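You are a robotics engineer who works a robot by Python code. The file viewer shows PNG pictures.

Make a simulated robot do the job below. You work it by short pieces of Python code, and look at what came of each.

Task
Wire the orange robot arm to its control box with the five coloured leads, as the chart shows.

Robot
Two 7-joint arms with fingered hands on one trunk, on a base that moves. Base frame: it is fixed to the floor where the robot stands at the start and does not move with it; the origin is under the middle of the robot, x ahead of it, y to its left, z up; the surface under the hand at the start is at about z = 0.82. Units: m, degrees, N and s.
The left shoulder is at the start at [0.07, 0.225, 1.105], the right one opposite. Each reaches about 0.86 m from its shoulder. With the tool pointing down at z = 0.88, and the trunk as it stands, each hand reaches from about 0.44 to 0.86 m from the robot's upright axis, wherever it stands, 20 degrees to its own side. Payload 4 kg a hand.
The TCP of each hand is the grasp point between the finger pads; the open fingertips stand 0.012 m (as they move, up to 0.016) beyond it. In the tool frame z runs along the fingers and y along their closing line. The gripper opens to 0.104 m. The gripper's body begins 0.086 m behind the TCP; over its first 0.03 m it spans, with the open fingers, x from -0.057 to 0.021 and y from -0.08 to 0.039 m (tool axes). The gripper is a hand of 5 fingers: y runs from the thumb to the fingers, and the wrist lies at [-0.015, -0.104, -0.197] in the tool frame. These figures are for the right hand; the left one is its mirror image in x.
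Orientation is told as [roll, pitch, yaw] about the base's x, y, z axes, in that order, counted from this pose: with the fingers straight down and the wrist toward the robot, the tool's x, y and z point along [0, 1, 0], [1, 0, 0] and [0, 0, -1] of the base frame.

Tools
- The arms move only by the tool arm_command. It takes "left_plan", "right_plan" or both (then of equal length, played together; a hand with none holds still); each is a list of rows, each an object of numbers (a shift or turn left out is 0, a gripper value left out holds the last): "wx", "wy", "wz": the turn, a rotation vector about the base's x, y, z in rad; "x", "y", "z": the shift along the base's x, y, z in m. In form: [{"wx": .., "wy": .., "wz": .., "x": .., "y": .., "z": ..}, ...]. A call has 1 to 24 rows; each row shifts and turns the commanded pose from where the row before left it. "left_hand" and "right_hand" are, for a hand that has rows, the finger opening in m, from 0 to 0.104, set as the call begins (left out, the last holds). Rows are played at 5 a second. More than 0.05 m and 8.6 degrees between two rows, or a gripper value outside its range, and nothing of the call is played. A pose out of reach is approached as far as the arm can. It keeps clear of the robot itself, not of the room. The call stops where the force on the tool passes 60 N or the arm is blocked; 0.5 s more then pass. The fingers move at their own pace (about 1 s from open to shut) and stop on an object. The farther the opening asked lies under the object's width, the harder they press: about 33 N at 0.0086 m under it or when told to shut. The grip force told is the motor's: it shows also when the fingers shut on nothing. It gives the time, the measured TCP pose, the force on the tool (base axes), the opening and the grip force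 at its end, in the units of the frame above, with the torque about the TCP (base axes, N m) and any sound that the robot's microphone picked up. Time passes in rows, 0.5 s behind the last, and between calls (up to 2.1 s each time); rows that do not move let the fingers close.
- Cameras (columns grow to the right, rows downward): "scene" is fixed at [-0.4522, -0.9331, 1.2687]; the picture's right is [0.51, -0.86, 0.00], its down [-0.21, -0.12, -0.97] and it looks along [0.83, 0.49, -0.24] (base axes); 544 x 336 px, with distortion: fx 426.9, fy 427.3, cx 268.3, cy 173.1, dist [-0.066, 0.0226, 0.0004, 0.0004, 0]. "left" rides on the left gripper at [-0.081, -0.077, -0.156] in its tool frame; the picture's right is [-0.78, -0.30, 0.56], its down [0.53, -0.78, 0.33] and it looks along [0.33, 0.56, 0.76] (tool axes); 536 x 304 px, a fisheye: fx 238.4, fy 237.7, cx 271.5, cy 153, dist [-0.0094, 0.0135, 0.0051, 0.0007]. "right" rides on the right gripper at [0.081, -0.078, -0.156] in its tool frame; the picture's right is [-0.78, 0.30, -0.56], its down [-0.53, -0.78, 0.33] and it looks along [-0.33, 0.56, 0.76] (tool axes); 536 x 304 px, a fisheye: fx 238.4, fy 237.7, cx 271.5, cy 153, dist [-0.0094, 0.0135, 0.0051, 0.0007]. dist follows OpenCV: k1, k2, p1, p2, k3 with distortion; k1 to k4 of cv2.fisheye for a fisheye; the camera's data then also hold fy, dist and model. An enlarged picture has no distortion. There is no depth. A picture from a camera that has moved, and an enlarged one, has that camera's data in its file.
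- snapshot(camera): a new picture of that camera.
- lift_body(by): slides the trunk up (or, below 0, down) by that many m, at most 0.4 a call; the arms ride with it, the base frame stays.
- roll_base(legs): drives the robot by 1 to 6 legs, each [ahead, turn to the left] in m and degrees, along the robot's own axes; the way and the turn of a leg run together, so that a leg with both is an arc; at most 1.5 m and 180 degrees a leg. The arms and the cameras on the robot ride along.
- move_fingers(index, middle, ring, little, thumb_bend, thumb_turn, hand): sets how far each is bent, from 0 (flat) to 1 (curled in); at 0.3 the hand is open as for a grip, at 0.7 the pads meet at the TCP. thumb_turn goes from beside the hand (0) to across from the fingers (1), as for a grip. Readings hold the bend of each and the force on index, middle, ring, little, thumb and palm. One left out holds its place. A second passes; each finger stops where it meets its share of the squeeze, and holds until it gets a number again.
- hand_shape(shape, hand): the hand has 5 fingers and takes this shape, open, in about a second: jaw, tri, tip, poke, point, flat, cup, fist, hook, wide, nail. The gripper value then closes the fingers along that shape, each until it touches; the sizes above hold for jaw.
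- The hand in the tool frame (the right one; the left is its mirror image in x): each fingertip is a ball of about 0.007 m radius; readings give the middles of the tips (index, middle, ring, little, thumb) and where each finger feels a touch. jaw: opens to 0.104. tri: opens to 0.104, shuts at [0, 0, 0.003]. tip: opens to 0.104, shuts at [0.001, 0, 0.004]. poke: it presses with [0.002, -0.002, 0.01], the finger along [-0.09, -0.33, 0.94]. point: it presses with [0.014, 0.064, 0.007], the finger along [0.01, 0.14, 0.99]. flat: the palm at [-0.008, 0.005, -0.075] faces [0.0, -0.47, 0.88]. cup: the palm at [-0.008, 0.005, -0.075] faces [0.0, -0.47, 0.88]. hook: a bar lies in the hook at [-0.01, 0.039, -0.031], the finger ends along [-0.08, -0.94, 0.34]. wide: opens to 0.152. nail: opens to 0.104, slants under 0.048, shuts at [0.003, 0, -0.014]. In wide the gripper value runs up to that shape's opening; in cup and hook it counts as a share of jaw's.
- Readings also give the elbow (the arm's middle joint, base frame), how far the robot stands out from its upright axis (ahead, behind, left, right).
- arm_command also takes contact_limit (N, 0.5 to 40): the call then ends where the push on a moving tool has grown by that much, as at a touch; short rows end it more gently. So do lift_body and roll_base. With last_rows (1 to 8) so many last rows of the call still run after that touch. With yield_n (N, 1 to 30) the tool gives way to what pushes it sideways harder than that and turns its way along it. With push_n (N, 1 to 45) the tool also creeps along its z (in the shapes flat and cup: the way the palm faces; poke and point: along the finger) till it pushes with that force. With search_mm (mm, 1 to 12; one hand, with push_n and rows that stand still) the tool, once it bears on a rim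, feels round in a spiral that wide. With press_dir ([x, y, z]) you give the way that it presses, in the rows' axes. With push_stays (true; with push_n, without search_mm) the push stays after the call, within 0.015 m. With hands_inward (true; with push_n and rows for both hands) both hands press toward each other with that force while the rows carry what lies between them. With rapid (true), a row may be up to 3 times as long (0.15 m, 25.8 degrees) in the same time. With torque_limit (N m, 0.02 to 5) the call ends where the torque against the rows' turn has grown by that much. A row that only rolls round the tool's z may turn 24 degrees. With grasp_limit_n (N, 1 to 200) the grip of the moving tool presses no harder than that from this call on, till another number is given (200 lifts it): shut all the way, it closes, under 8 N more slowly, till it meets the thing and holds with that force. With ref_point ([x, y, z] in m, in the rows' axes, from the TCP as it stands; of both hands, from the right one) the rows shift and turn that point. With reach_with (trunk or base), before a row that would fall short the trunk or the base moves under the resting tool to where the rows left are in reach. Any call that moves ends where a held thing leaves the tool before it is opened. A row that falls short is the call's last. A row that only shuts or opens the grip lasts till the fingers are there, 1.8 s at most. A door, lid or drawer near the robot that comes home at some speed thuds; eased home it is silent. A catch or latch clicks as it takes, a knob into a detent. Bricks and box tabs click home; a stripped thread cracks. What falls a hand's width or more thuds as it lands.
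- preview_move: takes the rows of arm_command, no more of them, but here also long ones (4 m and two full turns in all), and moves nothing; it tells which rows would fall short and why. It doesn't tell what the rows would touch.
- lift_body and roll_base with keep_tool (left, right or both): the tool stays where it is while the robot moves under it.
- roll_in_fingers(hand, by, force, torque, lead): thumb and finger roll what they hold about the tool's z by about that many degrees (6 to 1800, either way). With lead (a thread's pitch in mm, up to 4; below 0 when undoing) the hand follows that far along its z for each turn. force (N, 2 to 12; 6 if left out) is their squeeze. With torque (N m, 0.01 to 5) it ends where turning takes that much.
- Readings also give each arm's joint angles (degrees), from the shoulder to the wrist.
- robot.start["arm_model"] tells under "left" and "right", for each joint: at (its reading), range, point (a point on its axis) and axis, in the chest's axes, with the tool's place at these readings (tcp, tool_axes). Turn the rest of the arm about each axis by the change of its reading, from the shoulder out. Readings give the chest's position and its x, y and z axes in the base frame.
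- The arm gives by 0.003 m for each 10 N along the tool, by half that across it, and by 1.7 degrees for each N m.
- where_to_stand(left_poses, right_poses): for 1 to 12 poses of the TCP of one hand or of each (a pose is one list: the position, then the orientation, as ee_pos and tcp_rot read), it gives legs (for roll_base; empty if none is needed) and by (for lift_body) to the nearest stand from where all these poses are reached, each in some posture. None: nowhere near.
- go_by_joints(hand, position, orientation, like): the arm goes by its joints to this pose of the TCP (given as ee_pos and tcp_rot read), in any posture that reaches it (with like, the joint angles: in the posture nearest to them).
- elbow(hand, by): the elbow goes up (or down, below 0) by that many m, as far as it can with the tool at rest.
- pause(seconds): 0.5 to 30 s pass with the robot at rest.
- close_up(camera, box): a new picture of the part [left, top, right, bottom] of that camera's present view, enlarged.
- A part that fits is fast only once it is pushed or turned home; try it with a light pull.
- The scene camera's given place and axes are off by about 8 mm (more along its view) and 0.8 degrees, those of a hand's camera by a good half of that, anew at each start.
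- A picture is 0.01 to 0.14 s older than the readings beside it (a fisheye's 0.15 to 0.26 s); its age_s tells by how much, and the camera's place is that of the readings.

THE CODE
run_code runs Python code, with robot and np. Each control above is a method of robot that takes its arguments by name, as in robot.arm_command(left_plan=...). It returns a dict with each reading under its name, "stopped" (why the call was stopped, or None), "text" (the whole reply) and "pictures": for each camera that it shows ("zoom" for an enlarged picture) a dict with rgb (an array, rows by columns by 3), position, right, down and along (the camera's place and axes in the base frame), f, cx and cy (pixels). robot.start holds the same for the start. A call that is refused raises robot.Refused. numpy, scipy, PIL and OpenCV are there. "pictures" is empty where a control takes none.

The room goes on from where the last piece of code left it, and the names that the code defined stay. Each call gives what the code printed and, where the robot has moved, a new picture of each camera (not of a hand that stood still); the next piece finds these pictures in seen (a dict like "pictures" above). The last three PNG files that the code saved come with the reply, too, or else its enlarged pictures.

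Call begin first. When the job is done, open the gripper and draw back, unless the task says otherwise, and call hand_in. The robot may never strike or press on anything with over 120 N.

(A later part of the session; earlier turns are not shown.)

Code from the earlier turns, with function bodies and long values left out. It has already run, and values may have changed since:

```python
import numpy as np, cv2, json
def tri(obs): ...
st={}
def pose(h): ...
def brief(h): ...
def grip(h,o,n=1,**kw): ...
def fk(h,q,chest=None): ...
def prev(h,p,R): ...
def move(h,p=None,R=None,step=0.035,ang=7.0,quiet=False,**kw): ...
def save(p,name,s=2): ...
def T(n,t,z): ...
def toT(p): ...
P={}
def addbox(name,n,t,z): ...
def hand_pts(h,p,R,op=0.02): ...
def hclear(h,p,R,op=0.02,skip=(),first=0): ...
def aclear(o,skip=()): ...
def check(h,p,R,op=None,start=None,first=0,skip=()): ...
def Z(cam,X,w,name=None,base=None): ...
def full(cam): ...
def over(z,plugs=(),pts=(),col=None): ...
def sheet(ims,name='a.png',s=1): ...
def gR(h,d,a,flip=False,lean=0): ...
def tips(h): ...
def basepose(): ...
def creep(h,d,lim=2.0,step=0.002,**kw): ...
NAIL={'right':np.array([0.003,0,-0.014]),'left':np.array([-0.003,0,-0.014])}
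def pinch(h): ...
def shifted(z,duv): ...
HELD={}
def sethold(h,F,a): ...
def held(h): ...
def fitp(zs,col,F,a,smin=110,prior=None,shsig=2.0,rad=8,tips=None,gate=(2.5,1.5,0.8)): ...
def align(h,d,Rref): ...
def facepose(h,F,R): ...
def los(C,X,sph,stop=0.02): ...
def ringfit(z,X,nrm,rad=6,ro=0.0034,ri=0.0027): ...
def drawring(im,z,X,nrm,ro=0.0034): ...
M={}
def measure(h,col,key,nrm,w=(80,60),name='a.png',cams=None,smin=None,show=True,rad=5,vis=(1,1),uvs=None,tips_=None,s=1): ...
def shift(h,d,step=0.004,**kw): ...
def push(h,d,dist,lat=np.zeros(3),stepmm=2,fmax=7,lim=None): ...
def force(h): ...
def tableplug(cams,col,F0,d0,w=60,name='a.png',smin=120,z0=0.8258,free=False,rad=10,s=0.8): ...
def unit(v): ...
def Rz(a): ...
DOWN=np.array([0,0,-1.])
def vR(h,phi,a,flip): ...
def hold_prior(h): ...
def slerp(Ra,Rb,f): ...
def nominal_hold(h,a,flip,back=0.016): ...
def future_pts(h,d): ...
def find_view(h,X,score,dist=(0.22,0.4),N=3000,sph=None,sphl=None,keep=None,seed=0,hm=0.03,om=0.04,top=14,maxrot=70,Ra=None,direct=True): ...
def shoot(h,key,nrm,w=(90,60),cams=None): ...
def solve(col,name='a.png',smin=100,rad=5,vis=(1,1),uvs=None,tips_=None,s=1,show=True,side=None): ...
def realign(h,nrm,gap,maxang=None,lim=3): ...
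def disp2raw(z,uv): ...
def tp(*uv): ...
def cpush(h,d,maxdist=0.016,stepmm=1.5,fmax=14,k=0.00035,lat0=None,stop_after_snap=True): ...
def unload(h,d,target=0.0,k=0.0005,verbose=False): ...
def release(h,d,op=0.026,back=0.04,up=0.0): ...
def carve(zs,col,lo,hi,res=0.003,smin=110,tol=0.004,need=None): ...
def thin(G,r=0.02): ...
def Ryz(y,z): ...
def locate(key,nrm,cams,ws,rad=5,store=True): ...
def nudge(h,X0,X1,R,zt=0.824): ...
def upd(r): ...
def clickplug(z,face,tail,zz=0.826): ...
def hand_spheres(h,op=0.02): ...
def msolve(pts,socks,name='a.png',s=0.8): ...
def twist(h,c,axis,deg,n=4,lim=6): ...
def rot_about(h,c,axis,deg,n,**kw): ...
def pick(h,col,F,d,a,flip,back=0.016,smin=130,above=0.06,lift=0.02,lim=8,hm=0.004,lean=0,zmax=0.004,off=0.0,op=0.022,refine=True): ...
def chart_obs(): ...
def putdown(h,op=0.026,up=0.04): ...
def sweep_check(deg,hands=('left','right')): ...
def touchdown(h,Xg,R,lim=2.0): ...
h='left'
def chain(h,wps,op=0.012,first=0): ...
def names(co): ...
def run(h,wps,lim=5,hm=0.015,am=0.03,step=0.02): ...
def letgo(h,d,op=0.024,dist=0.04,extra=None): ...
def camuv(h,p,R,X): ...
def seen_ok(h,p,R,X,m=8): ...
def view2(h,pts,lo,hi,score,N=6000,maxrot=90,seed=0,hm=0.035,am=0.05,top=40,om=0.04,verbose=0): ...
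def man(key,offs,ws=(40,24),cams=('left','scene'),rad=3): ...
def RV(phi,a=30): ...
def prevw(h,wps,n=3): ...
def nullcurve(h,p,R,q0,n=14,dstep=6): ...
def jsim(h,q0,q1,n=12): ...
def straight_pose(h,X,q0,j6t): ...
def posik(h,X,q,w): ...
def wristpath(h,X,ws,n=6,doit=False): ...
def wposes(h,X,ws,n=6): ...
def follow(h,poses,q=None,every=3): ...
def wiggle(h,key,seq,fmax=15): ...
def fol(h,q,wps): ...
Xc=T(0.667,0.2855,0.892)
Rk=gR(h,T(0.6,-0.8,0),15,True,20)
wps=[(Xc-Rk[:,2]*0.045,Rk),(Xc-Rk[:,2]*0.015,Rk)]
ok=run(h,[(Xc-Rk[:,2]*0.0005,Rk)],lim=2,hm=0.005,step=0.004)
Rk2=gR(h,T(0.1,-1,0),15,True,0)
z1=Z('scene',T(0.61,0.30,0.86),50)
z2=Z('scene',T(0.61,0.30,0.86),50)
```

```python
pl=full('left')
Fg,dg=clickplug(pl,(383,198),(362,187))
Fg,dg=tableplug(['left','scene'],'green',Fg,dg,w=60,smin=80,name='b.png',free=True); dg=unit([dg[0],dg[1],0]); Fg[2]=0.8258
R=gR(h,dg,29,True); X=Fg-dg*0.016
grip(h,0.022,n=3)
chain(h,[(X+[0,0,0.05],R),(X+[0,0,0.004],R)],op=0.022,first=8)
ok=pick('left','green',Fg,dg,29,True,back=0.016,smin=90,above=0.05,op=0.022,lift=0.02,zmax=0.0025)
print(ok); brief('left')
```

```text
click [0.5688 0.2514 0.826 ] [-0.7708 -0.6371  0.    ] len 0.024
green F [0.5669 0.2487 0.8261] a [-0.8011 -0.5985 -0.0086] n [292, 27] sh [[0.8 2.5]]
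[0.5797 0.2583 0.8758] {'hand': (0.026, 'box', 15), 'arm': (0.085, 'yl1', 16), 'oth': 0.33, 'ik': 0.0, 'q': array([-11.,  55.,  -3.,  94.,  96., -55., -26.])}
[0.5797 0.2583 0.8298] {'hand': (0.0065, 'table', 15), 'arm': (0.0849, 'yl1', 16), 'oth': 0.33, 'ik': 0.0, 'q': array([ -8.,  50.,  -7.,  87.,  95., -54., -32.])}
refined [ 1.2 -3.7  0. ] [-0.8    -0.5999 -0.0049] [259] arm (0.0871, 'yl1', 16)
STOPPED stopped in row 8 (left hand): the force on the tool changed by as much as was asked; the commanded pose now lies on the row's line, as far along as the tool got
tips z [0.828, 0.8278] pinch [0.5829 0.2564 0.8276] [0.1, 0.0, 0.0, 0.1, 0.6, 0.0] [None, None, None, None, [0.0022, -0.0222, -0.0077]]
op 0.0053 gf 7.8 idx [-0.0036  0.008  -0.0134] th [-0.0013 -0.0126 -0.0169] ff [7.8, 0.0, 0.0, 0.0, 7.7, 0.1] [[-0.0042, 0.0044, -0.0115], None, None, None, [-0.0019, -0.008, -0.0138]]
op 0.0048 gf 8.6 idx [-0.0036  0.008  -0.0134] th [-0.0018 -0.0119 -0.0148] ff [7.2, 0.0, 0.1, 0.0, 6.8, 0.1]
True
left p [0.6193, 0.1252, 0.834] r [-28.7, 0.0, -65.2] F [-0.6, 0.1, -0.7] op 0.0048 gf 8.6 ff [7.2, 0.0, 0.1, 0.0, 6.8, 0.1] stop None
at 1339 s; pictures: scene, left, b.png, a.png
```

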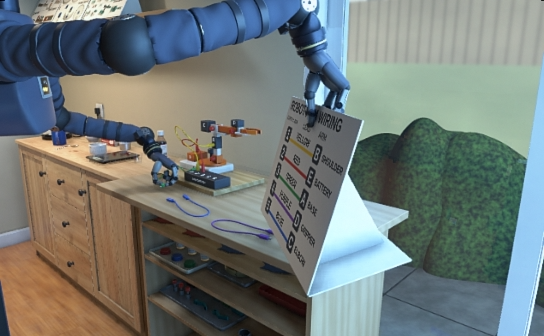

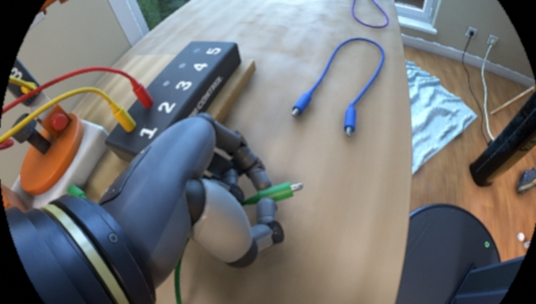

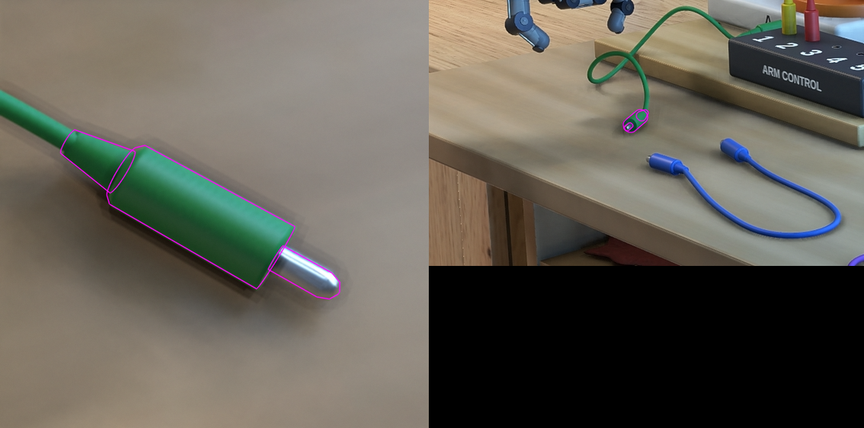

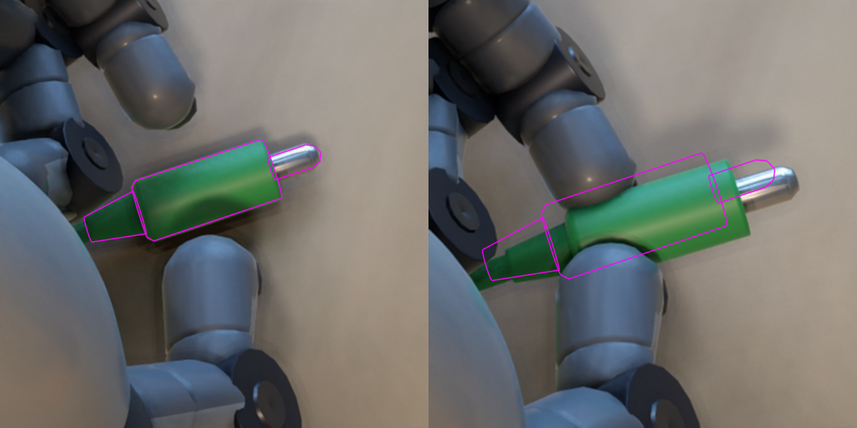

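```python
grip(h,0.0,n=3,grasp_limit_n=19); print(tips(h),st.get('left_touch'))
shift(h,T(-0.01,0,0.008),step=0.004); print(tips(h)); upd(robot.pause(seconds=2)); print(tips(h))
F0,a0=held(h); F0=F0+a0*0.004
z1=Z('left',F0-a0*0.013,80); z2=Z('scene',F0-a0*0.013,20)
F,a,sh,n=fitp([z1,z2],'green',F0,a0,smin=80); sethold(h,F,a); print(n,sh)
sheet([over(z1,[(F,a)]),cv2.resize(over(shifted(z2,sh[1]),[(F,a)])[:,106:439],(536,536),interpolation=cv2.INTER_CUBIC)],'a.png',1)
```

```text
op 0.0040 gf 8.5 idx [-0.0036  0.008  -0.0134] th [-0.0018 -0.0119 -0.0148] ff [10.0, 0.1, 0.0, 0.1, 9.3, 0.0] [[-0.0029, 0.0028, -0.0107], None, None, None, [-0.0013, -0.0073, -0.0117]]
op 0.0039 gf 8.6 idx [-0.0036  0.008  -0.0134] th [-0.0018 -0.0119 -0.0148] ff [9.2, 0.1, 0.0, 0.0, 8.5, 0.1]
op 0.0039 gf 8.9 idx [-0.0036  0.008  -0.0134] th [-0.0018 -0.0119 -0.0148] ff [9.2, 0.0, 0.1, 0.1, 8.4, 0.0]
held F [-0.0211 -0.0032 -0.0011] a [-0.9227 -0.0266  0.3847] tilt 22.6 side -1.5 back 22.0 off [ 1.9 -0.7  4.5]
[257, 77] [[-0.     -0.    ]
 [-0.8396  1.5667]]
at 1343 s; pictures: scene, left, a.png
```

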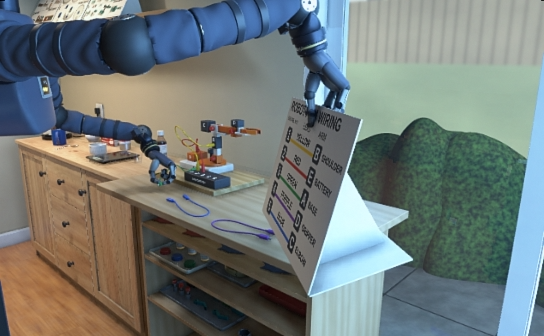

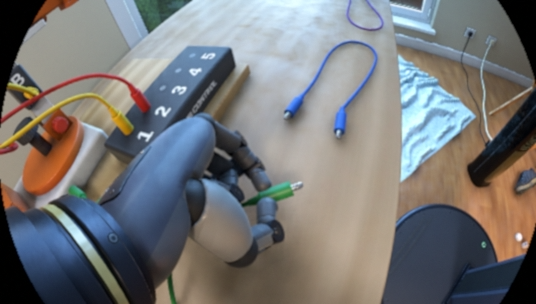

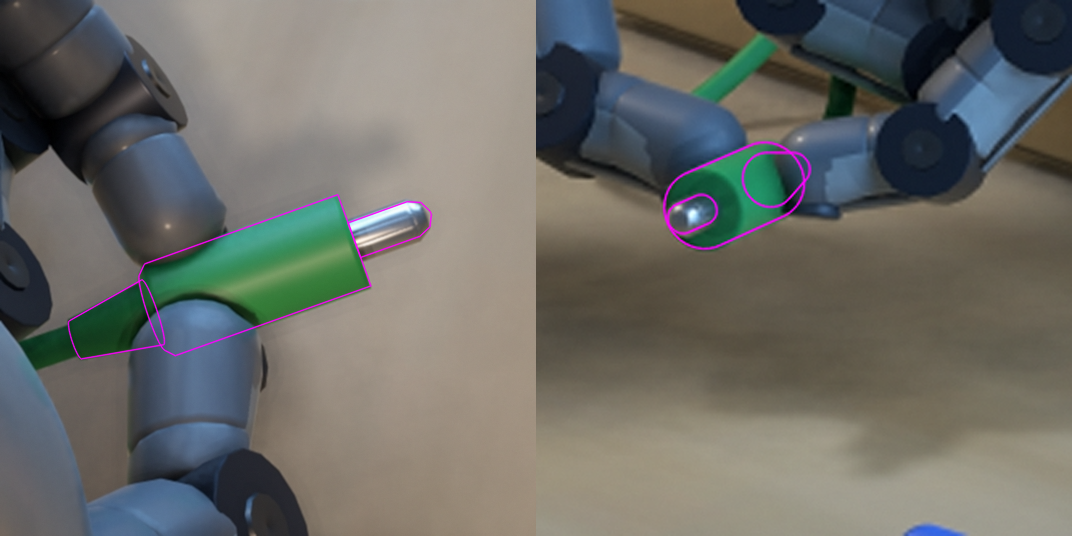

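```python
def regrip(h,col,back=0.016,smin=80,a=None,op=0.02):
    creep(h,[0,0,-(pinch(h)[2]-0.824)],2.0,0.002); print('down at',toT(pinch(h)),tips(h))
    F0,a0=held(h); grip(h,op,n=3,grasp_limit_n=8); upd(robot.pause(seconds=0.6))
    z=Z(h,F0-a0*0.013,90); F,a_,sh,n=fitp([z],col,F0,a0,smin=smin,prior=lambda F_,a_:np.r_[(F_[2]-a_[2]*0.013-0.8258)/0.0005,a_[2]/0.1],rad=8)
    X=F-a_*back; dv=X-pinch(h); R=pose(h)[1]; print('plug',toT(F),toT(a_),n,'shift',np.round(toT(dv)*1000,1),'skew %.1f'%np.degrees(np.arcsin(a_@R[:,1])))
    sheet([over(z,[(F,a_)])],'a.png',1); return F,a_,dv
Fg,dg,dv=regrip(h,'green')
```

```text
STOPPED stopped in row 15 (left hand): the force on the tool changed by as much as was asked; the commanded pose now lies on the row's line, as far along as the tool got
down at [0.5724 0.2553 0.8302] op 0.0039 gf 11.6 idx [-0.0036  0.008  -0.0134] th [-0.0018 -0.0119 -0.0148] ff [10.2, 0.0, 0.0, 0.0, 10.2, 0.0]
plug [0.552  0.2458 0.8279] [-0.8023 -0.5859  0.1139] [256] shift [-7.1 -0.5 -3.9] skew -0.7
at 1348 s; pictures: scene, left, a.png
```

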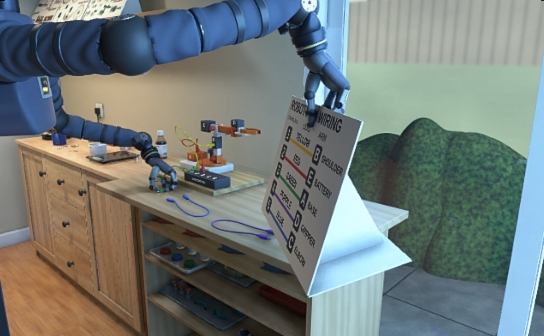

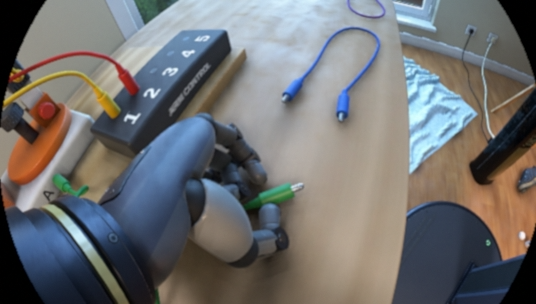

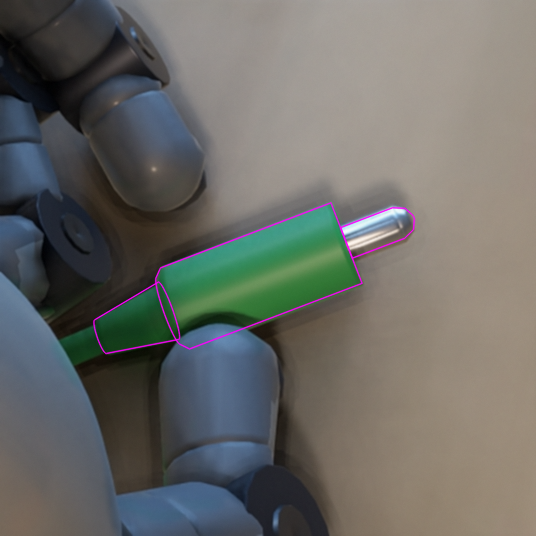

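```python
shift(h,[0,0,0.004],step=0.002); shift(h,unit([dg[0],dg[1],0])*0.0065,step=0.003)
creep(h,[0,0,-0.012],2.5,0.0015)
p_,R_=pose(h); f=np.array(st[h+'_fingertips']); print('tips z',[round(float((p_+R_@f[i])[2]),4) for i in(0,4)],toT(pinch(h)))
upd(robot.pause(seconds=0.5)); z0=Z(h,pinch(h),80)
grip(h,0.0,n=3,grasp_limit_n=8); print(tips(h)); shift(h,[0,0,0.02],step=0.005); grip(h,0.0,n=3,grasp_limit_n=19); upd(robot.pause(seconds=1)); print(tips(h))
nominal_hold(h,27,True,0.017); F0,a0=held(h)
z1=Z('left',F0-a0*0.013,80); z2=Z('scene',F0-a0*0.013,20)
F,a,sh,n=fitp([z1,z2],'green',F0,a0,smin=80); sethold(h,F,a); print(n,sh)
sheet([z0['rgb'],over(z1,[(F,a)]),cv2.resize(over(shifted(z2,sh[1]),[(F,a)])[:,106:439],(536,536),interpolation=cv2.INTER_CUBIC)],'a.png',0.8)
```

```text
STOPPED stopped in row 6 (left hand): the force on the tool changed by as much as was asked; the commanded pose now lies on the row's line, as far along as the tool got
tips z [0.8295, 0.8298] [0.5681 0.2524 0.8289]
op 0.0061 gf 3.3 idx [-0.0039  0.0091 -0.0145] th [-0.0015 -0.0127 -0.0144] ff [4.4, 0.0, 0.0, 0.0, 5.0, 0.0]
op 0.0052 gf 8.4 idx [-0.0041  0.0081 -0.013 ] th [-0.0015 -0.0127 -0.0144] ff [7.7, 0.0, 0.0, 0.1, 7.7, 0.0]
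held F [-0.0152 -0.0027 -0.0036] a [-0.9052 -0.0339  0.4237] tilt 25.1 side -1.9 back 15.5 off [1.6 0.1 3.5]
[256, 71] [[-0.     -0.    ]
 [-1.9364 -1.1041]]
at 1358 s; pictures: scene, left, a.png
```

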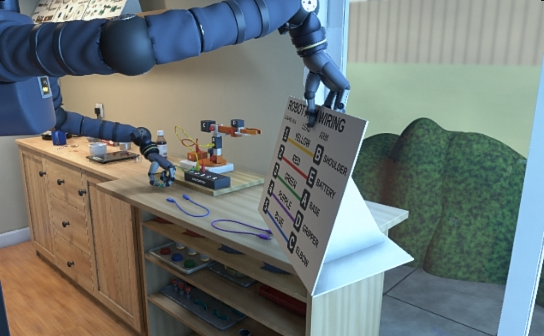

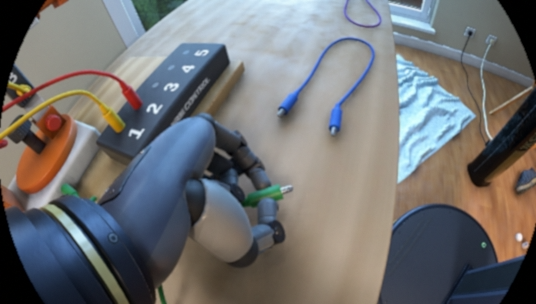

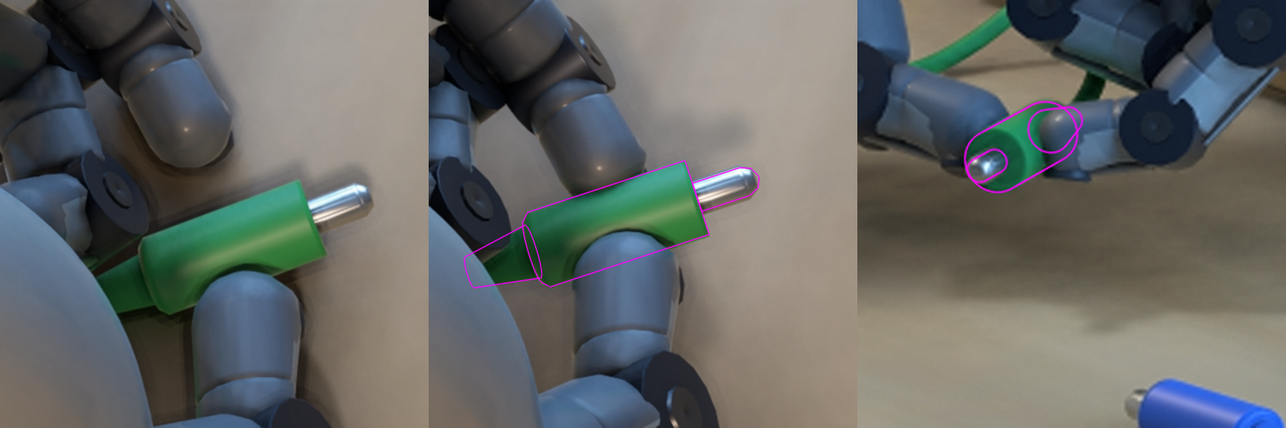

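```python
pA,RA=pose(h); Rins=align(h,DOWN,vR(h,44,25,True))
wps=[(T(0.57,0.24,0.89),slerp(RA,Rins,0.15)),(T(0.60,0.20,0.92),slerp(RA,Rins,0.55)),(T(0.66,0.16,0.935),slerp(RA,Rins,0.95)),(T(0.722,0.172,0.925),Rins)]
chain(h,wps+[(P['s3']+[0,0,0.016],Rins)],op=0.012,first=7)
```

```text
[0.57 0.24 0.89] {'hand': (0.034, 'box', 16), 'arm': (0.1027, 'yl1', 16), 'oth': 0.33, 'ik': 0.0, 'q': array([-14.,  59.,  -5., 109.,  73., -47.,  -6.])}
[0.6  0.2  0.92] {'hand': (0.0561, 'box', 15), 'arm': (0.1341, 'yl1', 16), 'oth': 0.33, 'ik': 0.0, 'q': array([  1.,  48., -21., 123.,  14., -70.,  14.])}
[0.66  0.16  0.935] {'hand': (0.0574, 'yl2', 15), 'arm': (0.1515, 'table', 6), 'oth': 0.33, 'ik': 0.0, 'q': array([ 15.,  34., -41., 109., -31., -81.,   9.])}
[0.722 0.172 0.925] {'hand': (0.01, 'yl2', 7), 'arm': (0.1521, 'table', 6), 'oth': 0.33, 'ik': 0.0, 'q': array([ 20.,  34., -41.,  97., -32., -72.,  11.])}
[0.7262 0.18   0.8887] {'hand': (0.0067, 'yl2', 7), 'arm': (0.1188, 'table', 16), 'oth': 0.33, 'ik': 0.0, 'q': array([ 19.,  33., -42.,  91., -35., -68.,  16.])}
at 1358 s; pictures: none, as the robot has not moved
```

```python
def carry(h,wps,lim=3,hm=0.006,am=0.03,step=0.02,opmin=0.0028):
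    for w in wps:
        if not run(h,[w],lim=lim,hm=hm,am=am,step=step): return False
        if st[h+'_opening']<opmin: print('opening creeping'); return False
    return True
ok=carry(h,wps); print(ok); upd(robot.pause(seconds=0.6))
if ok: shoot(h,'s3',DOWN,w=(80,24),cams=['left','scene']); solve('green',smin=80);
```

```text
[0.5681 0.2405 0.8886] [0.5 0.3 0. ] 0.0052 8.6 [-14.2, 57.8, -4.2, 109.1, 72.8, -48.1, -6.7]
[0.5998 0.1982 0.9207] [-0.5 -0.  -0.3] 0.0052 9.1 [0.6, 46.3, -20.1, 123.4, 12.7, -71.0, 13.3]
[0.661  0.1611 0.9357] [ 0.  -0.1  0.7] 0.0052 8.7 [14.1, 32.9, -39.8, 109.2, -31.2, -79.8, 8.3]
[0.7231 0.1732 0.9238] [ 0.   0.7 -0.8] 0.0052 8.3 [19.2, 33.5, -40.2, 97.3, -32.4, -72.1, 10.1]
True
held F [-0.0159 -0.0022 -0.0071] a [-0.9208 -0.0138  0.3898] tilt 22.9 side -0.8 back 14.6 off [0.4 0.3 0.9]
ring [9.7, 10.2] dP [ 0.1 -0.3 -0.4] e [ 0.1 -0.  -0.  -0.1] n [180, 43] res [-0.1  0.1  0.   0.1]
tip gap 27.2 mm lat [4.2 5.2 0. ] a [-0.0151 -0.0412 -0.999 ] ang 2.5
at 1371 s; pictures: scene, left, a.png
```

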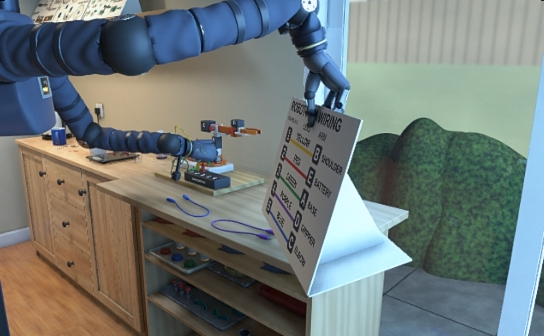

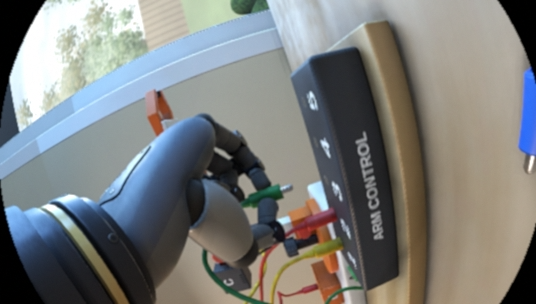

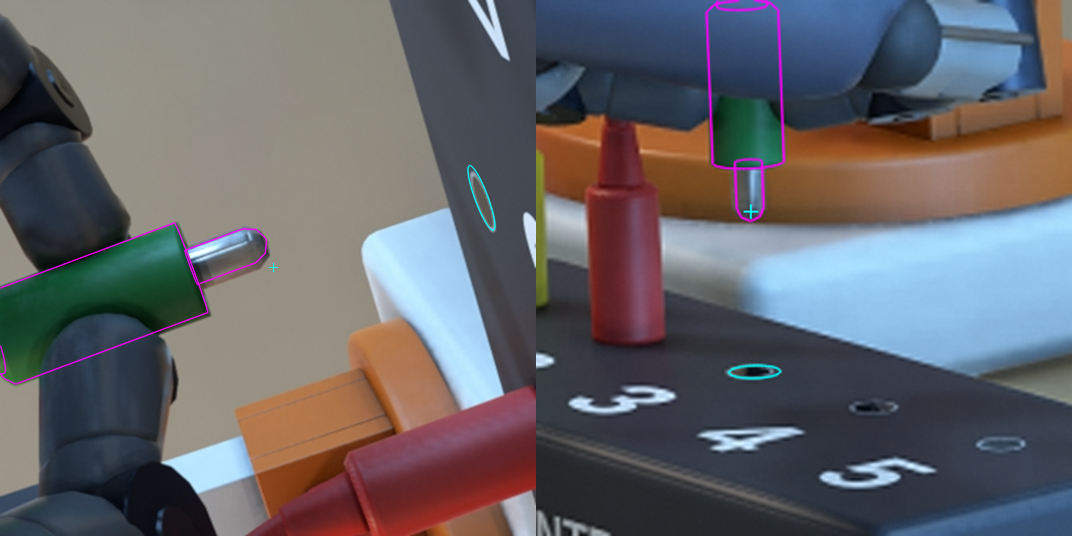

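```python
P['s3']=M['X'].copy()
realign(h,DOWN,0.008); upd(robot.pause(seconds=0.6))
shoot(h,'s3',DOWN,w=(80,24),cams=['left','scene']); solve('green',smin=70,rad=3);
```

```text
clear now/inserted (0.0041, 'yl2', 7) (0.0059, 'box', 7)
held F [-0.014  -0.0011 -0.0058] a [-0.8491  0.0524  0.5257] tilt 31.7 side 3.0 back 13.7 off [0.5 0.5 0.7]
ring [5.2, 9.3] dP [0.9 0.9 0.1] e [ 0.5 -0.7 -0.4 -0.7] n [254, 48] res [-0.1  0.1  0.1  0.2]
tip gap 9.0 mm lat [0.  0.4 0. ] a [ 0.1565  0.0571 -0.986 ] ang 9.6
at 1373 s; pictures: scene, left, a.png
```

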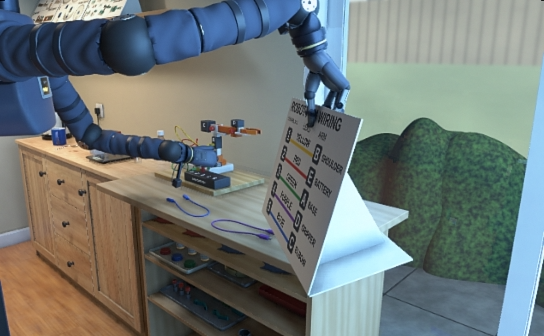

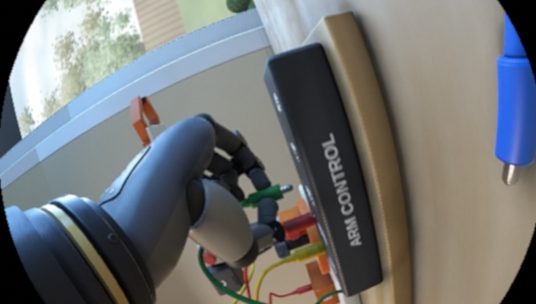

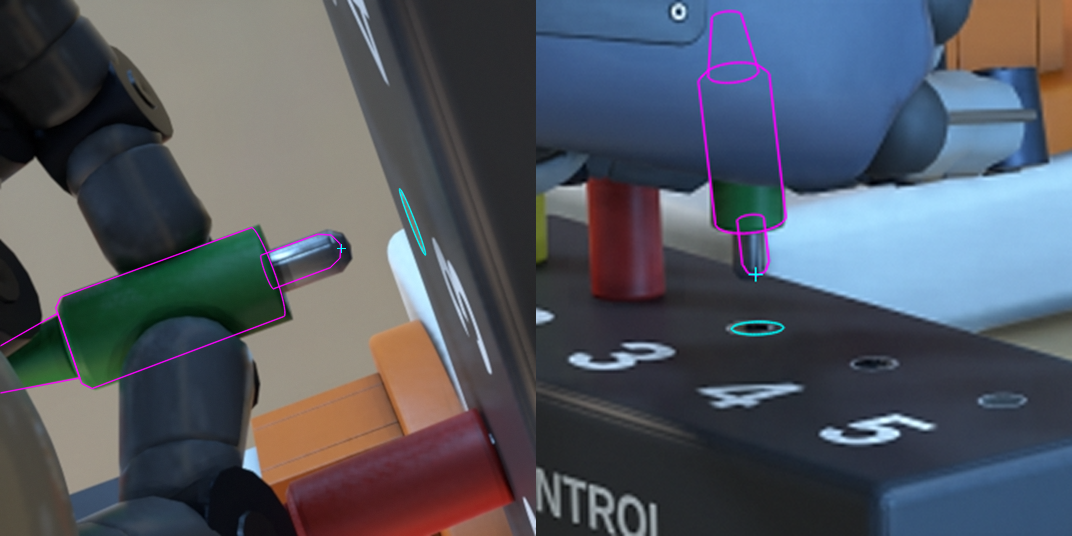

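```python
HELD[h]=(np.array([-0.0159,-0.0022,-0.0055]),unit([-0.9208,-0.0138,0.3898]))
msolve([[((351,246),0.0098),((276,272),0.0),((77,341),None)],[((213,276),0.0098),((212,229),0.0),((211,185),None)]],[None,(216,328)],s=1)
```

```text
held F [-0.0141 -0.0011 -0.0035] a [-0.9031 -0.0206  0.429 ] tilt 25.4 side -1.2 back 14.5 off [1.8 1.5 4. ]
res [ 0.2 -1.1  0.1 -0.7 -0.1  0.  -0.5 -0.1  2.3  0.2]
tip gap 8.1 mm lat [-1.  -1.7  0. ] a [ 0.0268  0.0327 -0.9991] ang 2.4
at 1373 s; pictures: a.png
```

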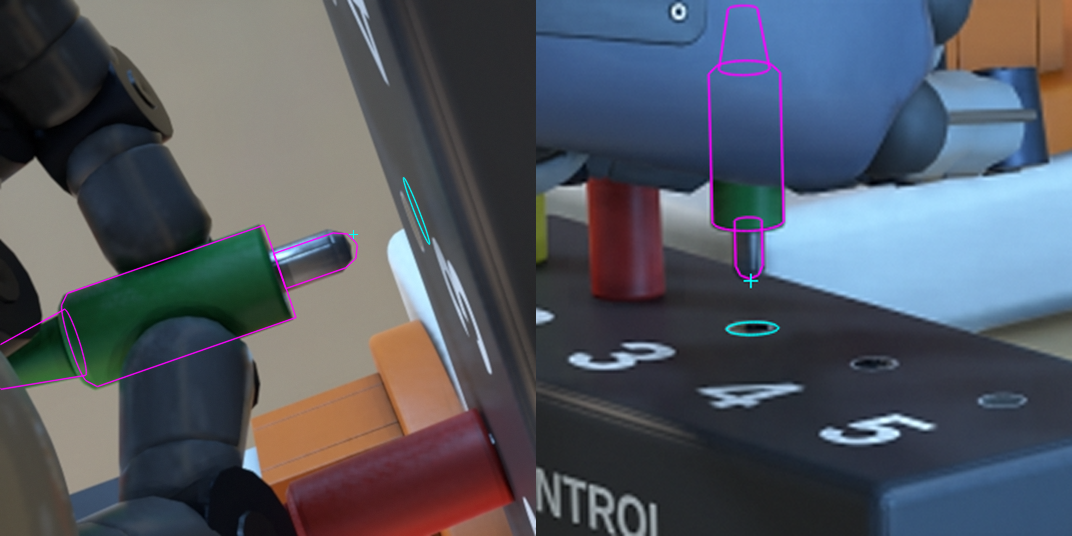

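```python
HELD[h]=(np.array([-0.0159,-0.0022,-0.0055]),unit([-0.9208,-0.0138,0.3898]))
msolve([[((351,246),0.0098),((276,272),0.0),((77,341),None)],[((213,276),0.0098),((212,229),0.0),((211,185),None)]],[(412,221),(216,328)],s=1)
if np.linalg.norm(M['lat'])<0.0015:
    shift(h,DOWN*0.004+M['lat']*0.7,step=0.002,contact_limit=3)
    sn=cpush(h,DOWN,maxdist=0.024,stepmm=1.5,fmax=14); print(sn)
```

```text
held F [-0.015  -0.0008 -0.0051] a [-0.9001 -0.0193  0.4352] tilt 25.8 side -1.1 back 14.7 off [1.  1.7 2.2]
res [-0.1 -0.1 -0.1  0.4 -0.1  0.2 -1.6  0.   1.2  0.1]
tip gap 7.8 mm lat [ 0.1 -0.3  0. ] a [ 0.0326  0.0366 -0.9988] ang 2.8
1.0 mm  F 0.1 lat [-0.3 -0.1  0. ] gf 8.1 [7.7, 0.1, 0.0, 0.1, 7.7, 0.0]  []
2.7 mm  F -0.2 lat [0.1 0.1 0. ] gf 9.1 [7.7, 0.0, 0.1, 0.0, 7.7, 0.0]  []
3.8 mm  F 0.1 lat [0.1 0.3 0. ] gf 8.6 [7.8, 0.1, 0.0, 0.0, 7.7, 0.0]  []
5.1 mm  F 0.4 lat [-0.1  0.4  0. ] gf 8.7 [7.9, 0.1, 0.0, 0.0, 7.7, 0.0]  []
5.7 mm  F 2.2 lat [ 0.4 -0.3  0. ] gf 8.6 [8.1, 0.1, 0.0, 0.1, 7.8, 0.0]  []
7.9 mm  F 2.8 lat [ 0.8 -0.8  0. ] gf 18.6 [18.7, 0.1, 0.1, 0.1, 16.3, 0.0]  []
8.9 mm  F 4.7 lat [ 0.7 -0.2  0. ] gf 19.1 [18.7, 0.1, 0.1, 0.1, 17.5, 0.0]  []
9.7 mm  F 6.4 lat [-0.1  0.9  0. ] gf 19.4 [18.1, 0.0, 0.0, 0.2, 18.5, 0.0]  []
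9.2 mm  F 7.7 lat [0.5 0.1 0. ] gf 18.6 [18.6, 0.0, 0.0, 0.0, 18.2, 0.0]  []
10.1 mm  F 9.5 lat [0.6 0.2 0. ] gf 18.4 [18.4, 0.0, 0.0, 0.1, 17.8, 0.1]  []
10.4 mm  F 10.3 lat [0.  0.9 0. ] gf 18.5 [18.2, 0.0, 0.1, 0.1, 18.6, 0.0]  []
14.7 mm  F 7.9 lat [-0.5  1.5  0. ] gf 18.5 [17.7, 0.0, 0.0, 0.1, 18.7, 0.0]  ['heard: snap']
15.0 mm  F 10.4 lat [0.2 0.2 0. ] gf 19.1 [17.7, 0.0, 0.0, 0.0, 17.8, 0.1]  []
15.2 mm  F 12.0 lat [-0.2  1.2  0. ] gf 19.2 [17.7, 0.0, 0.0, 0.1, 18.7, 0.0]  []
15.5 mm  F 14.0 lat [-1.2  1.5  0. ] gf 19.0 [18.3, 0.0, 0.0, 0.0, 19.6, 0.1]  []
True
at 1393 s; pictures: scene, left, a.png
```

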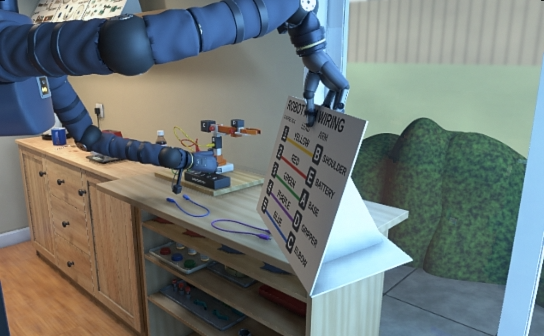

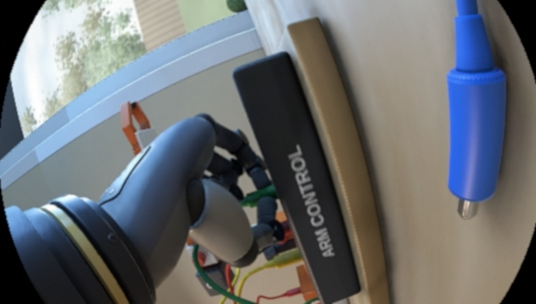

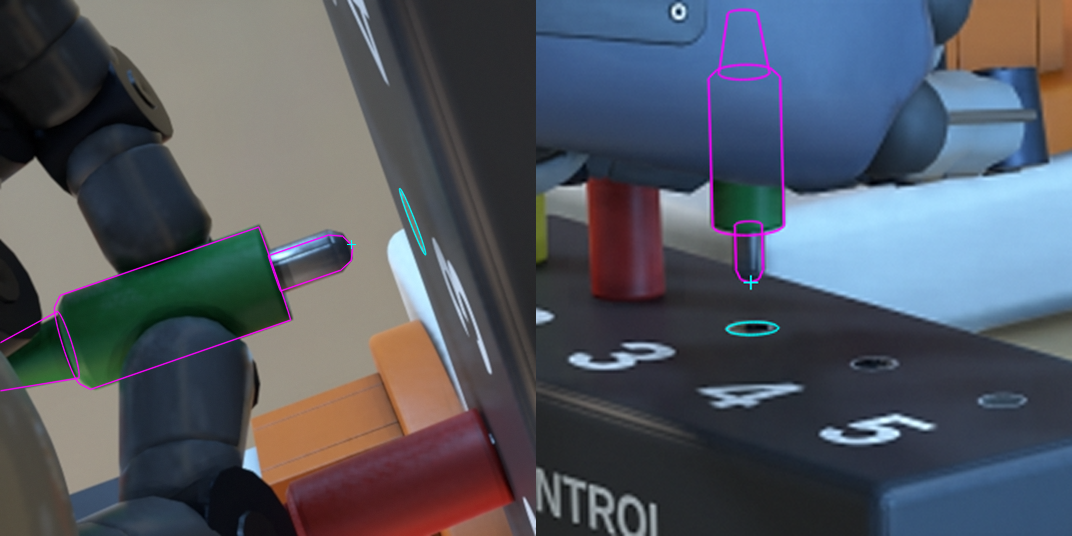

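```python
letgo(h,DOWN,op=0.023,dist=0.045)
upd(robot.pause(seconds=0.5))
z1=Z('left',P['s3']+[0,0,0.015],80); z2=Z('scene',P['s3']+[0,0,0.03],45)
sheet([z1['rgb'],cv2.resize(z2['rgb'],None,fx=1.6,fy=1.6,interpolation=cv2.INTER_CUBIC)],'a.png',1)
```

```text
F [ 1.5 -0.1  1.8] p [0.7334 0.1868 0.8847]
open F [-0.1  0.2  0.2] [0.1, 0.0, 0.0, 0.0, 0.1, 0.1]
back None [0.6958 0.149  0.9041] [-0.2, -0.9, 0.1]
at 1403 s; pictures: scene, left, a.png
```

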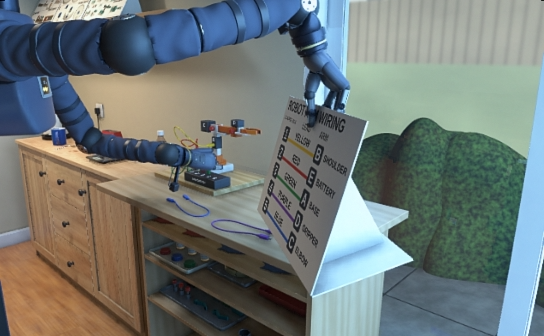

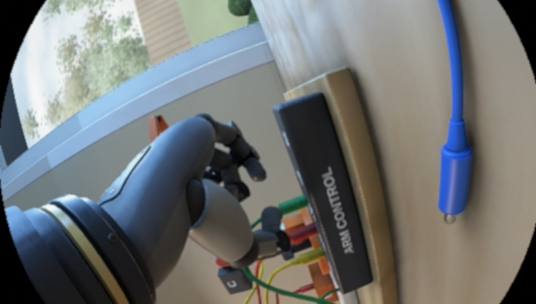

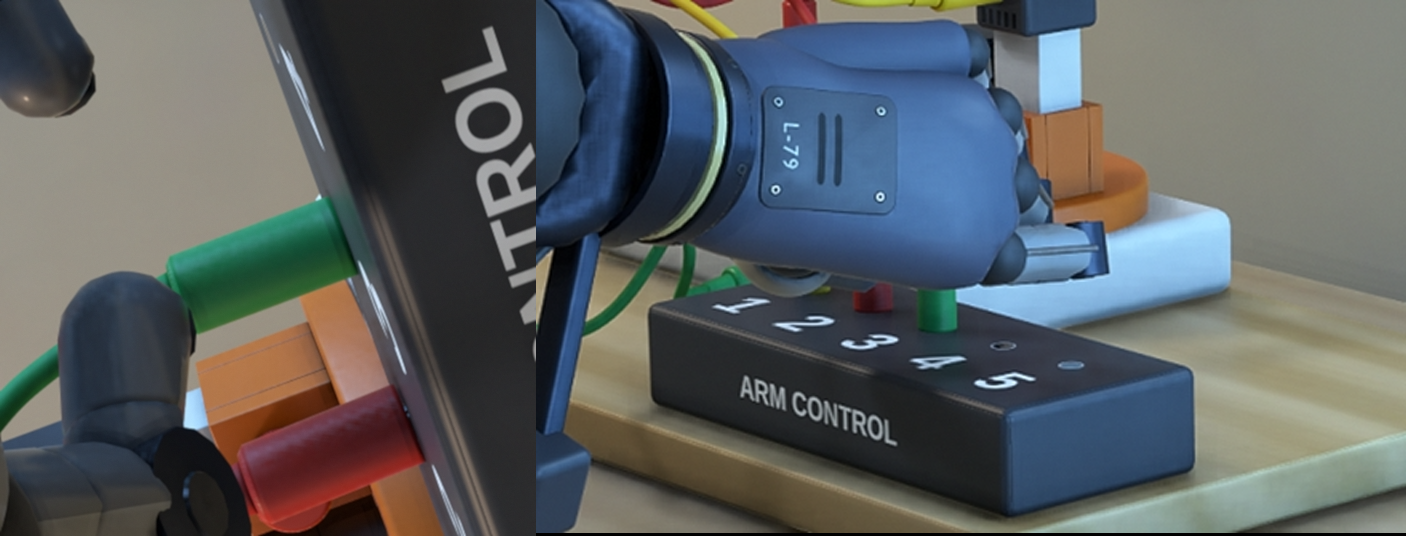

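```python
addbox('p3',(0.72,0.732),(0.173,0.186),(0.872,0.935))
pA,RA=pose(h); Rg=gR(h,T(0,-1,0),29,True)
print(run(h,[(T(0.665,0.11,0.925),RA),(T(0.60,0.03,0.95),slerp(RA,Rg,0.5)),(T(0.50,-0.05,0.96),Rg)],lim=2.5))
z2=Z('scene',T(0.72,0.27,0.92),70); save(z2,'a.png',2)
print(aclear(fk(h,st['left_joint angles'])[2]))
r=upd(robot.roll_base(legs=[[0.12,0]],keep_tool='right')); print(r['stopped'],basepose(),toT(pinch(h)),toT(pose('right')[0])); chart_obs()
upd(robot.pause(seconds=0.5)); save(full('left'),'left.png',2)
```

```text
[0.6637 0.1091 0.9262] [ 0.7  0.5 -0.1] 0.0237 0.1 [19.8, 23.4, -45.7, 97.5, -41.5, -81.4, 7.1]
[0.6012 0.0308 0.9487] [0.4 0.1 0.6] 0.0237 0.0 [20.0, 12.8, -35.6, 107.8, -22.5, -90.7, 33.3]
[ 0.5001 -0.0488  0.9612] [-0.5  0.3  0. ] 0.0237 0.0 [14.4, 12.1, -40.1, 117.4, -9.6, -84.7, 81.5]
True
(0.1386, 'table', 6)
None (array([0.1571, 0.1057]), np.float64(-30.099999999999998)) [ 0.6019 -0.1111  0.9611] [ 0.4481 -0.4942  1.1525]
at 1421 s; pictures: scene, left, a.png, left.png
```

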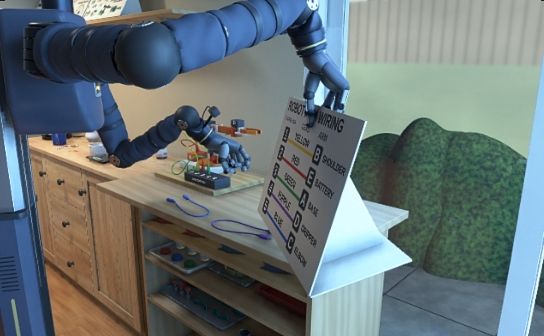

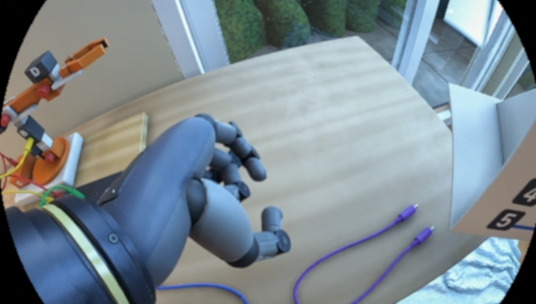

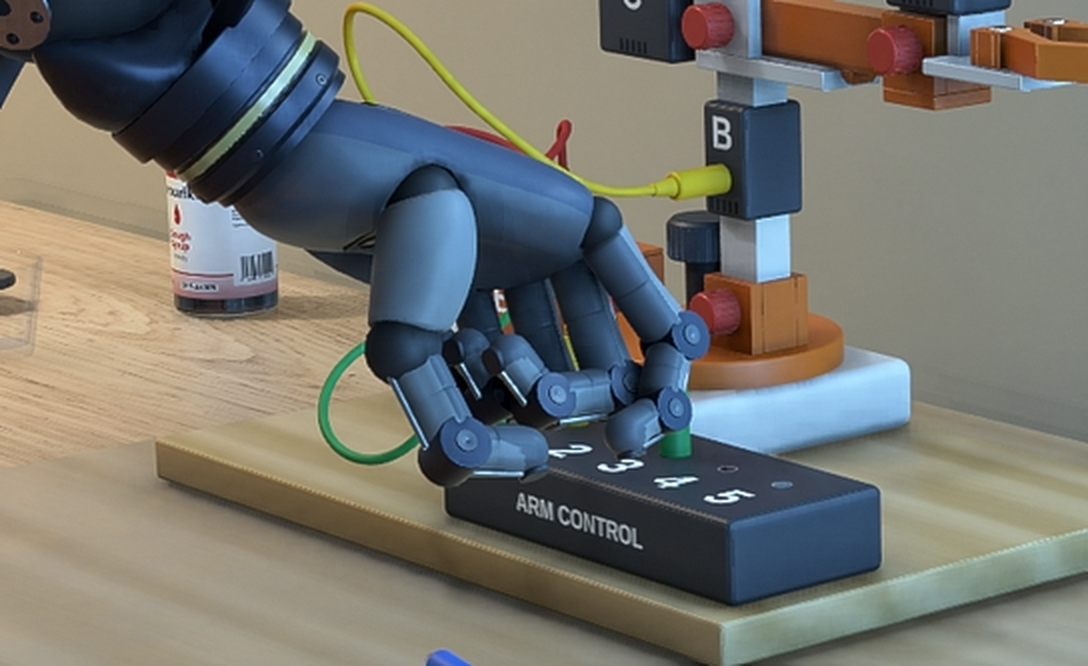

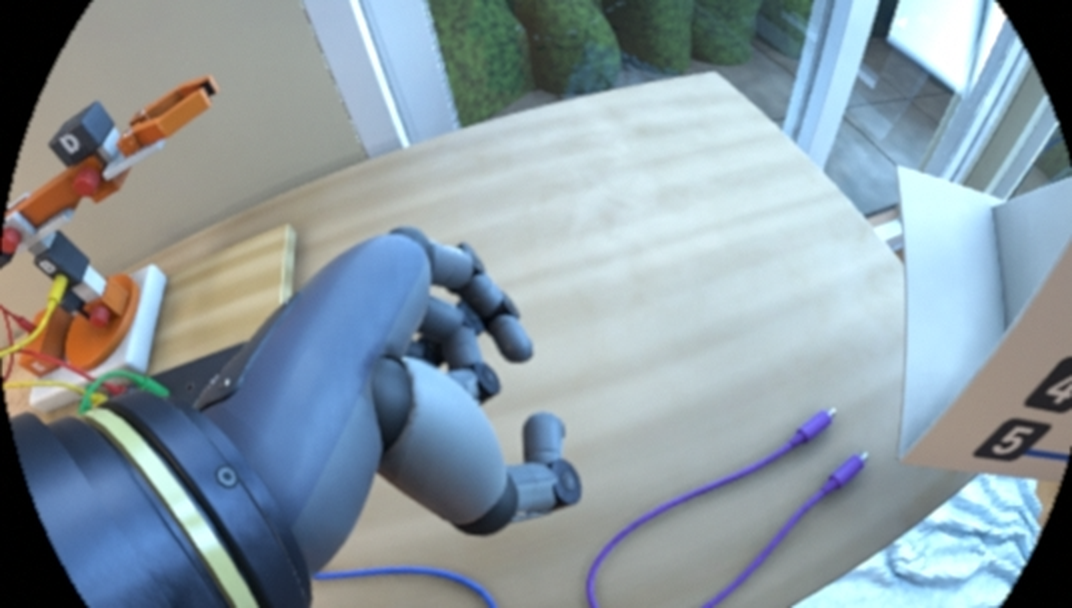

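```python
pl=full('left'); ps=full('scene')
Xk,e=tri([(pl,np.array([450.5,229])),(ps,np.array([257.5,208]))]); print('chart corner',toT(Xk),e)
Fp,dp=clickplug(pl,(413,208),(401,218)); Fq,dq=clickplug(pl,(430,230),(417,241))
Fp,dp=tableplug(['left'],'purple',Fp,dp,w=50,smin=90,name='b.png'); dp=unit([dp[0],dp[1],0])
R=gR(h,dp,29,True); X=Fp-dp*0.016
chain(h,[(X+[0,0,0.05],R),(X+[0,0,0.002],R)],op=0.022,first=8)
Xh,rh=hand_pts(h,X+[0,0,0.05]-R@NAIL[h],R,0.022); print((np.linalg.norm(Xh-Xk,axis=1)-rh).min(), hclear(h,X+[0,0,0.05]-R@NAIL[h],R,0.022,skip=('table',)))
```

```text
chart corner [ 0.5131 -0.2782  0.903 ] [array([ 0.1, -0.3]), array([-0.,  0.])]
click [ 0.5641 -0.2957  0.826 ] [ 0.1819 -0.9833  0.    ] len 0.025
click [ 0.524  -0.3035  0.826 ] [ 0.1435 -0.9896  0.    ] len 0.027
purple F [ 0.5634 -0.2949  0.8258] a [ 0.1607 -0.987  -0.006 ] n [193] sh []
[ 0.5608 -0.2791  0.8758] {'hand': (0.0033, 'heldchart', 8), 'arm': (0.0803, 'heldchart', 16), 'oth': 0.195, 'ik': 0.0, 'q': array([ 23., -15., -50.,  72., -31., -74., 104.])}
[ 0.5608 -0.2791  0.8278] {'hand': (-0.0024, 'heldchart', 21), 'arm': (0.0692, 'heldchart', 16), 'oth': 0.203, 'ik': 0.0, 'q': array([ 23., -15., -50.,  63., -33., -67., 109.])}
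0.0008454480618692323 (-0.0075, 'heldchart', 7)
at 1421 s; pictures: b.png
```

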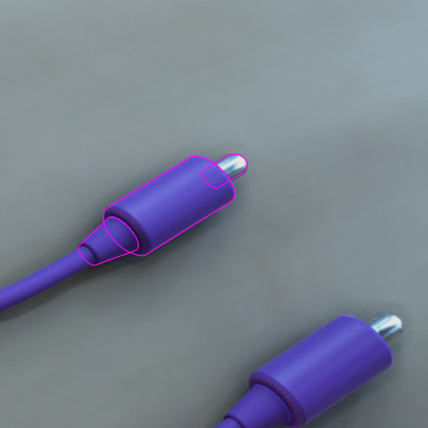

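```python
pR,RR=pose('right'); print(prev('right',pR+T(-0.02,-0.13,0.01),RR)[:80])
c_=check('right',pR+T(-0.02,-0.13,0.01),RR,skip=('heldchart',)); print(c_)
if c_['ik']<0.002:
    move('right',pR+T(-0.02,-0.13,0.01),RR,step=0.012,contact_limit=5); chart_obs(); brief('right')
    chain(h,[(X+[0,0,0.05],R),(X+[0,0,0.002],R)],op=0.022,first=8)
```

```text
every row is in reach
right fingertips at the last pose, as now bent (base frame
{'hand': (0.3251, 'table', 0), 'arm': (0.4968, 'table', 12), 'oth': 0.329, 'ik': 0.0, 'q': array([ 88.,  57., -66.,  59.,  78., -87.,  -1.])}
right at [ 0.2851 -0.6998  1.1606] [  0.6  16.  -40.7] err 0.0026 0.0 F [0.2, 0.1, -2.6] q [86.7, 57.3, -64.5, 59.9, 77.4, -87.5, -1.3]
right p [0.2851, -0.6998, 1.1606] r [0.6, 16.0, -40.7] F [0.2, 0.1, -2.6] op 0.0001 gf 25.1 ff [16.0, 2.5, 2.7, 0.0, 20.6, 0.1] stop None
[ 0.5608 -0.2791  0.8758] {'hand': (0.0525, 'table', 15), 'arm': (0.0965, 'table', 6), 'oth': 0.31, 'ik': 0.0, 'q': array([ 23., -15., -50.,  72., -31., -74., 104.])}
[ 0.5608 -0.2791  0.8278] {'hand': (0.0045, 'table', 15), 'arm': (0.1188, 'table', 16), 'oth': 0.31, 'ik': 0.0, 'q': array([ 23., -15., -50.,  63., -33., -67., 109.])}
at 1427 s; pictures: scene, right
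```

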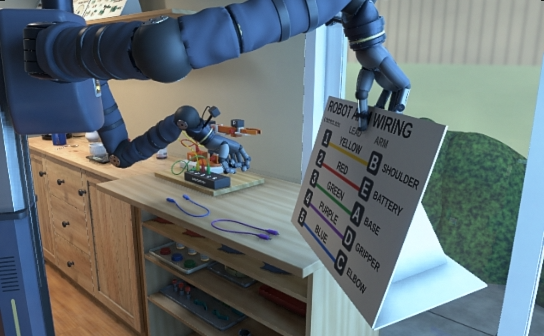

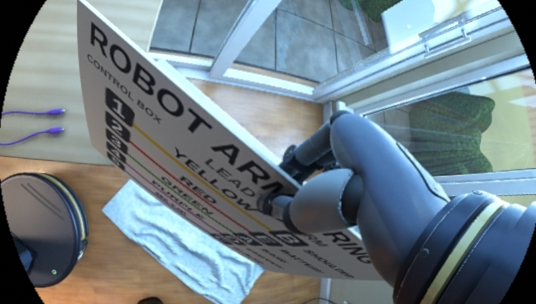

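```python
def checkhold(h,col,cam2='scene',w2=20,smin=80):
    grip(h,0.0,n=3,grasp_limit_n=19); upd(robot.pause(seconds=1)); print(tips(h))
    F0,a0=held(h); z1=Z(h,F0-a0*0.013,80); z2=Z(cam2,F0-a0*0.013,w2)
    F,a,sh,n=fitp([z1,z2],col,F0,a0,smin=smin); sethold(h,F,a); print(n,sh)
    i2=over(shifted(z2,sh[1]),[(F,a)])
    sheet([over(z1,[(F,a)]),cv2.resize(i2[:,106:439],(536,536),interpolation=cv2.INTER_CUBIC) if i2.shape[0]<400 else i2],'b.png',0.8)
ok=pick('left','purple',Fp,dp,29,True,back=0.016,smin=90,above=0.05,op=0.022,lift=0.02,zmax=0.003)
print(ok)
if ok: checkhold(h,'purple')
```

```text
refined [ 0.2 -3.4  0.2] [ 0.1507 -0.9886  0.0008] [228] arm (0.1333, 'table', 16)
STOPPED stopped in row 3 (left hand): the force on the tool changed by as much as was asked; the commanded pose now lies on the row's line, as far along as the tool got
tips z [0.8343, 0.837] pinch [ 0.5623 -0.2844  0.8352] [0.1, 0.0, 0.1, 0.0, 1.9, 0.0] [None, None, None, None, [0.0032, -0.041, -0.0135]]
too high, not closing
False
at 1433 s; pictures: scene, left, a.png
```

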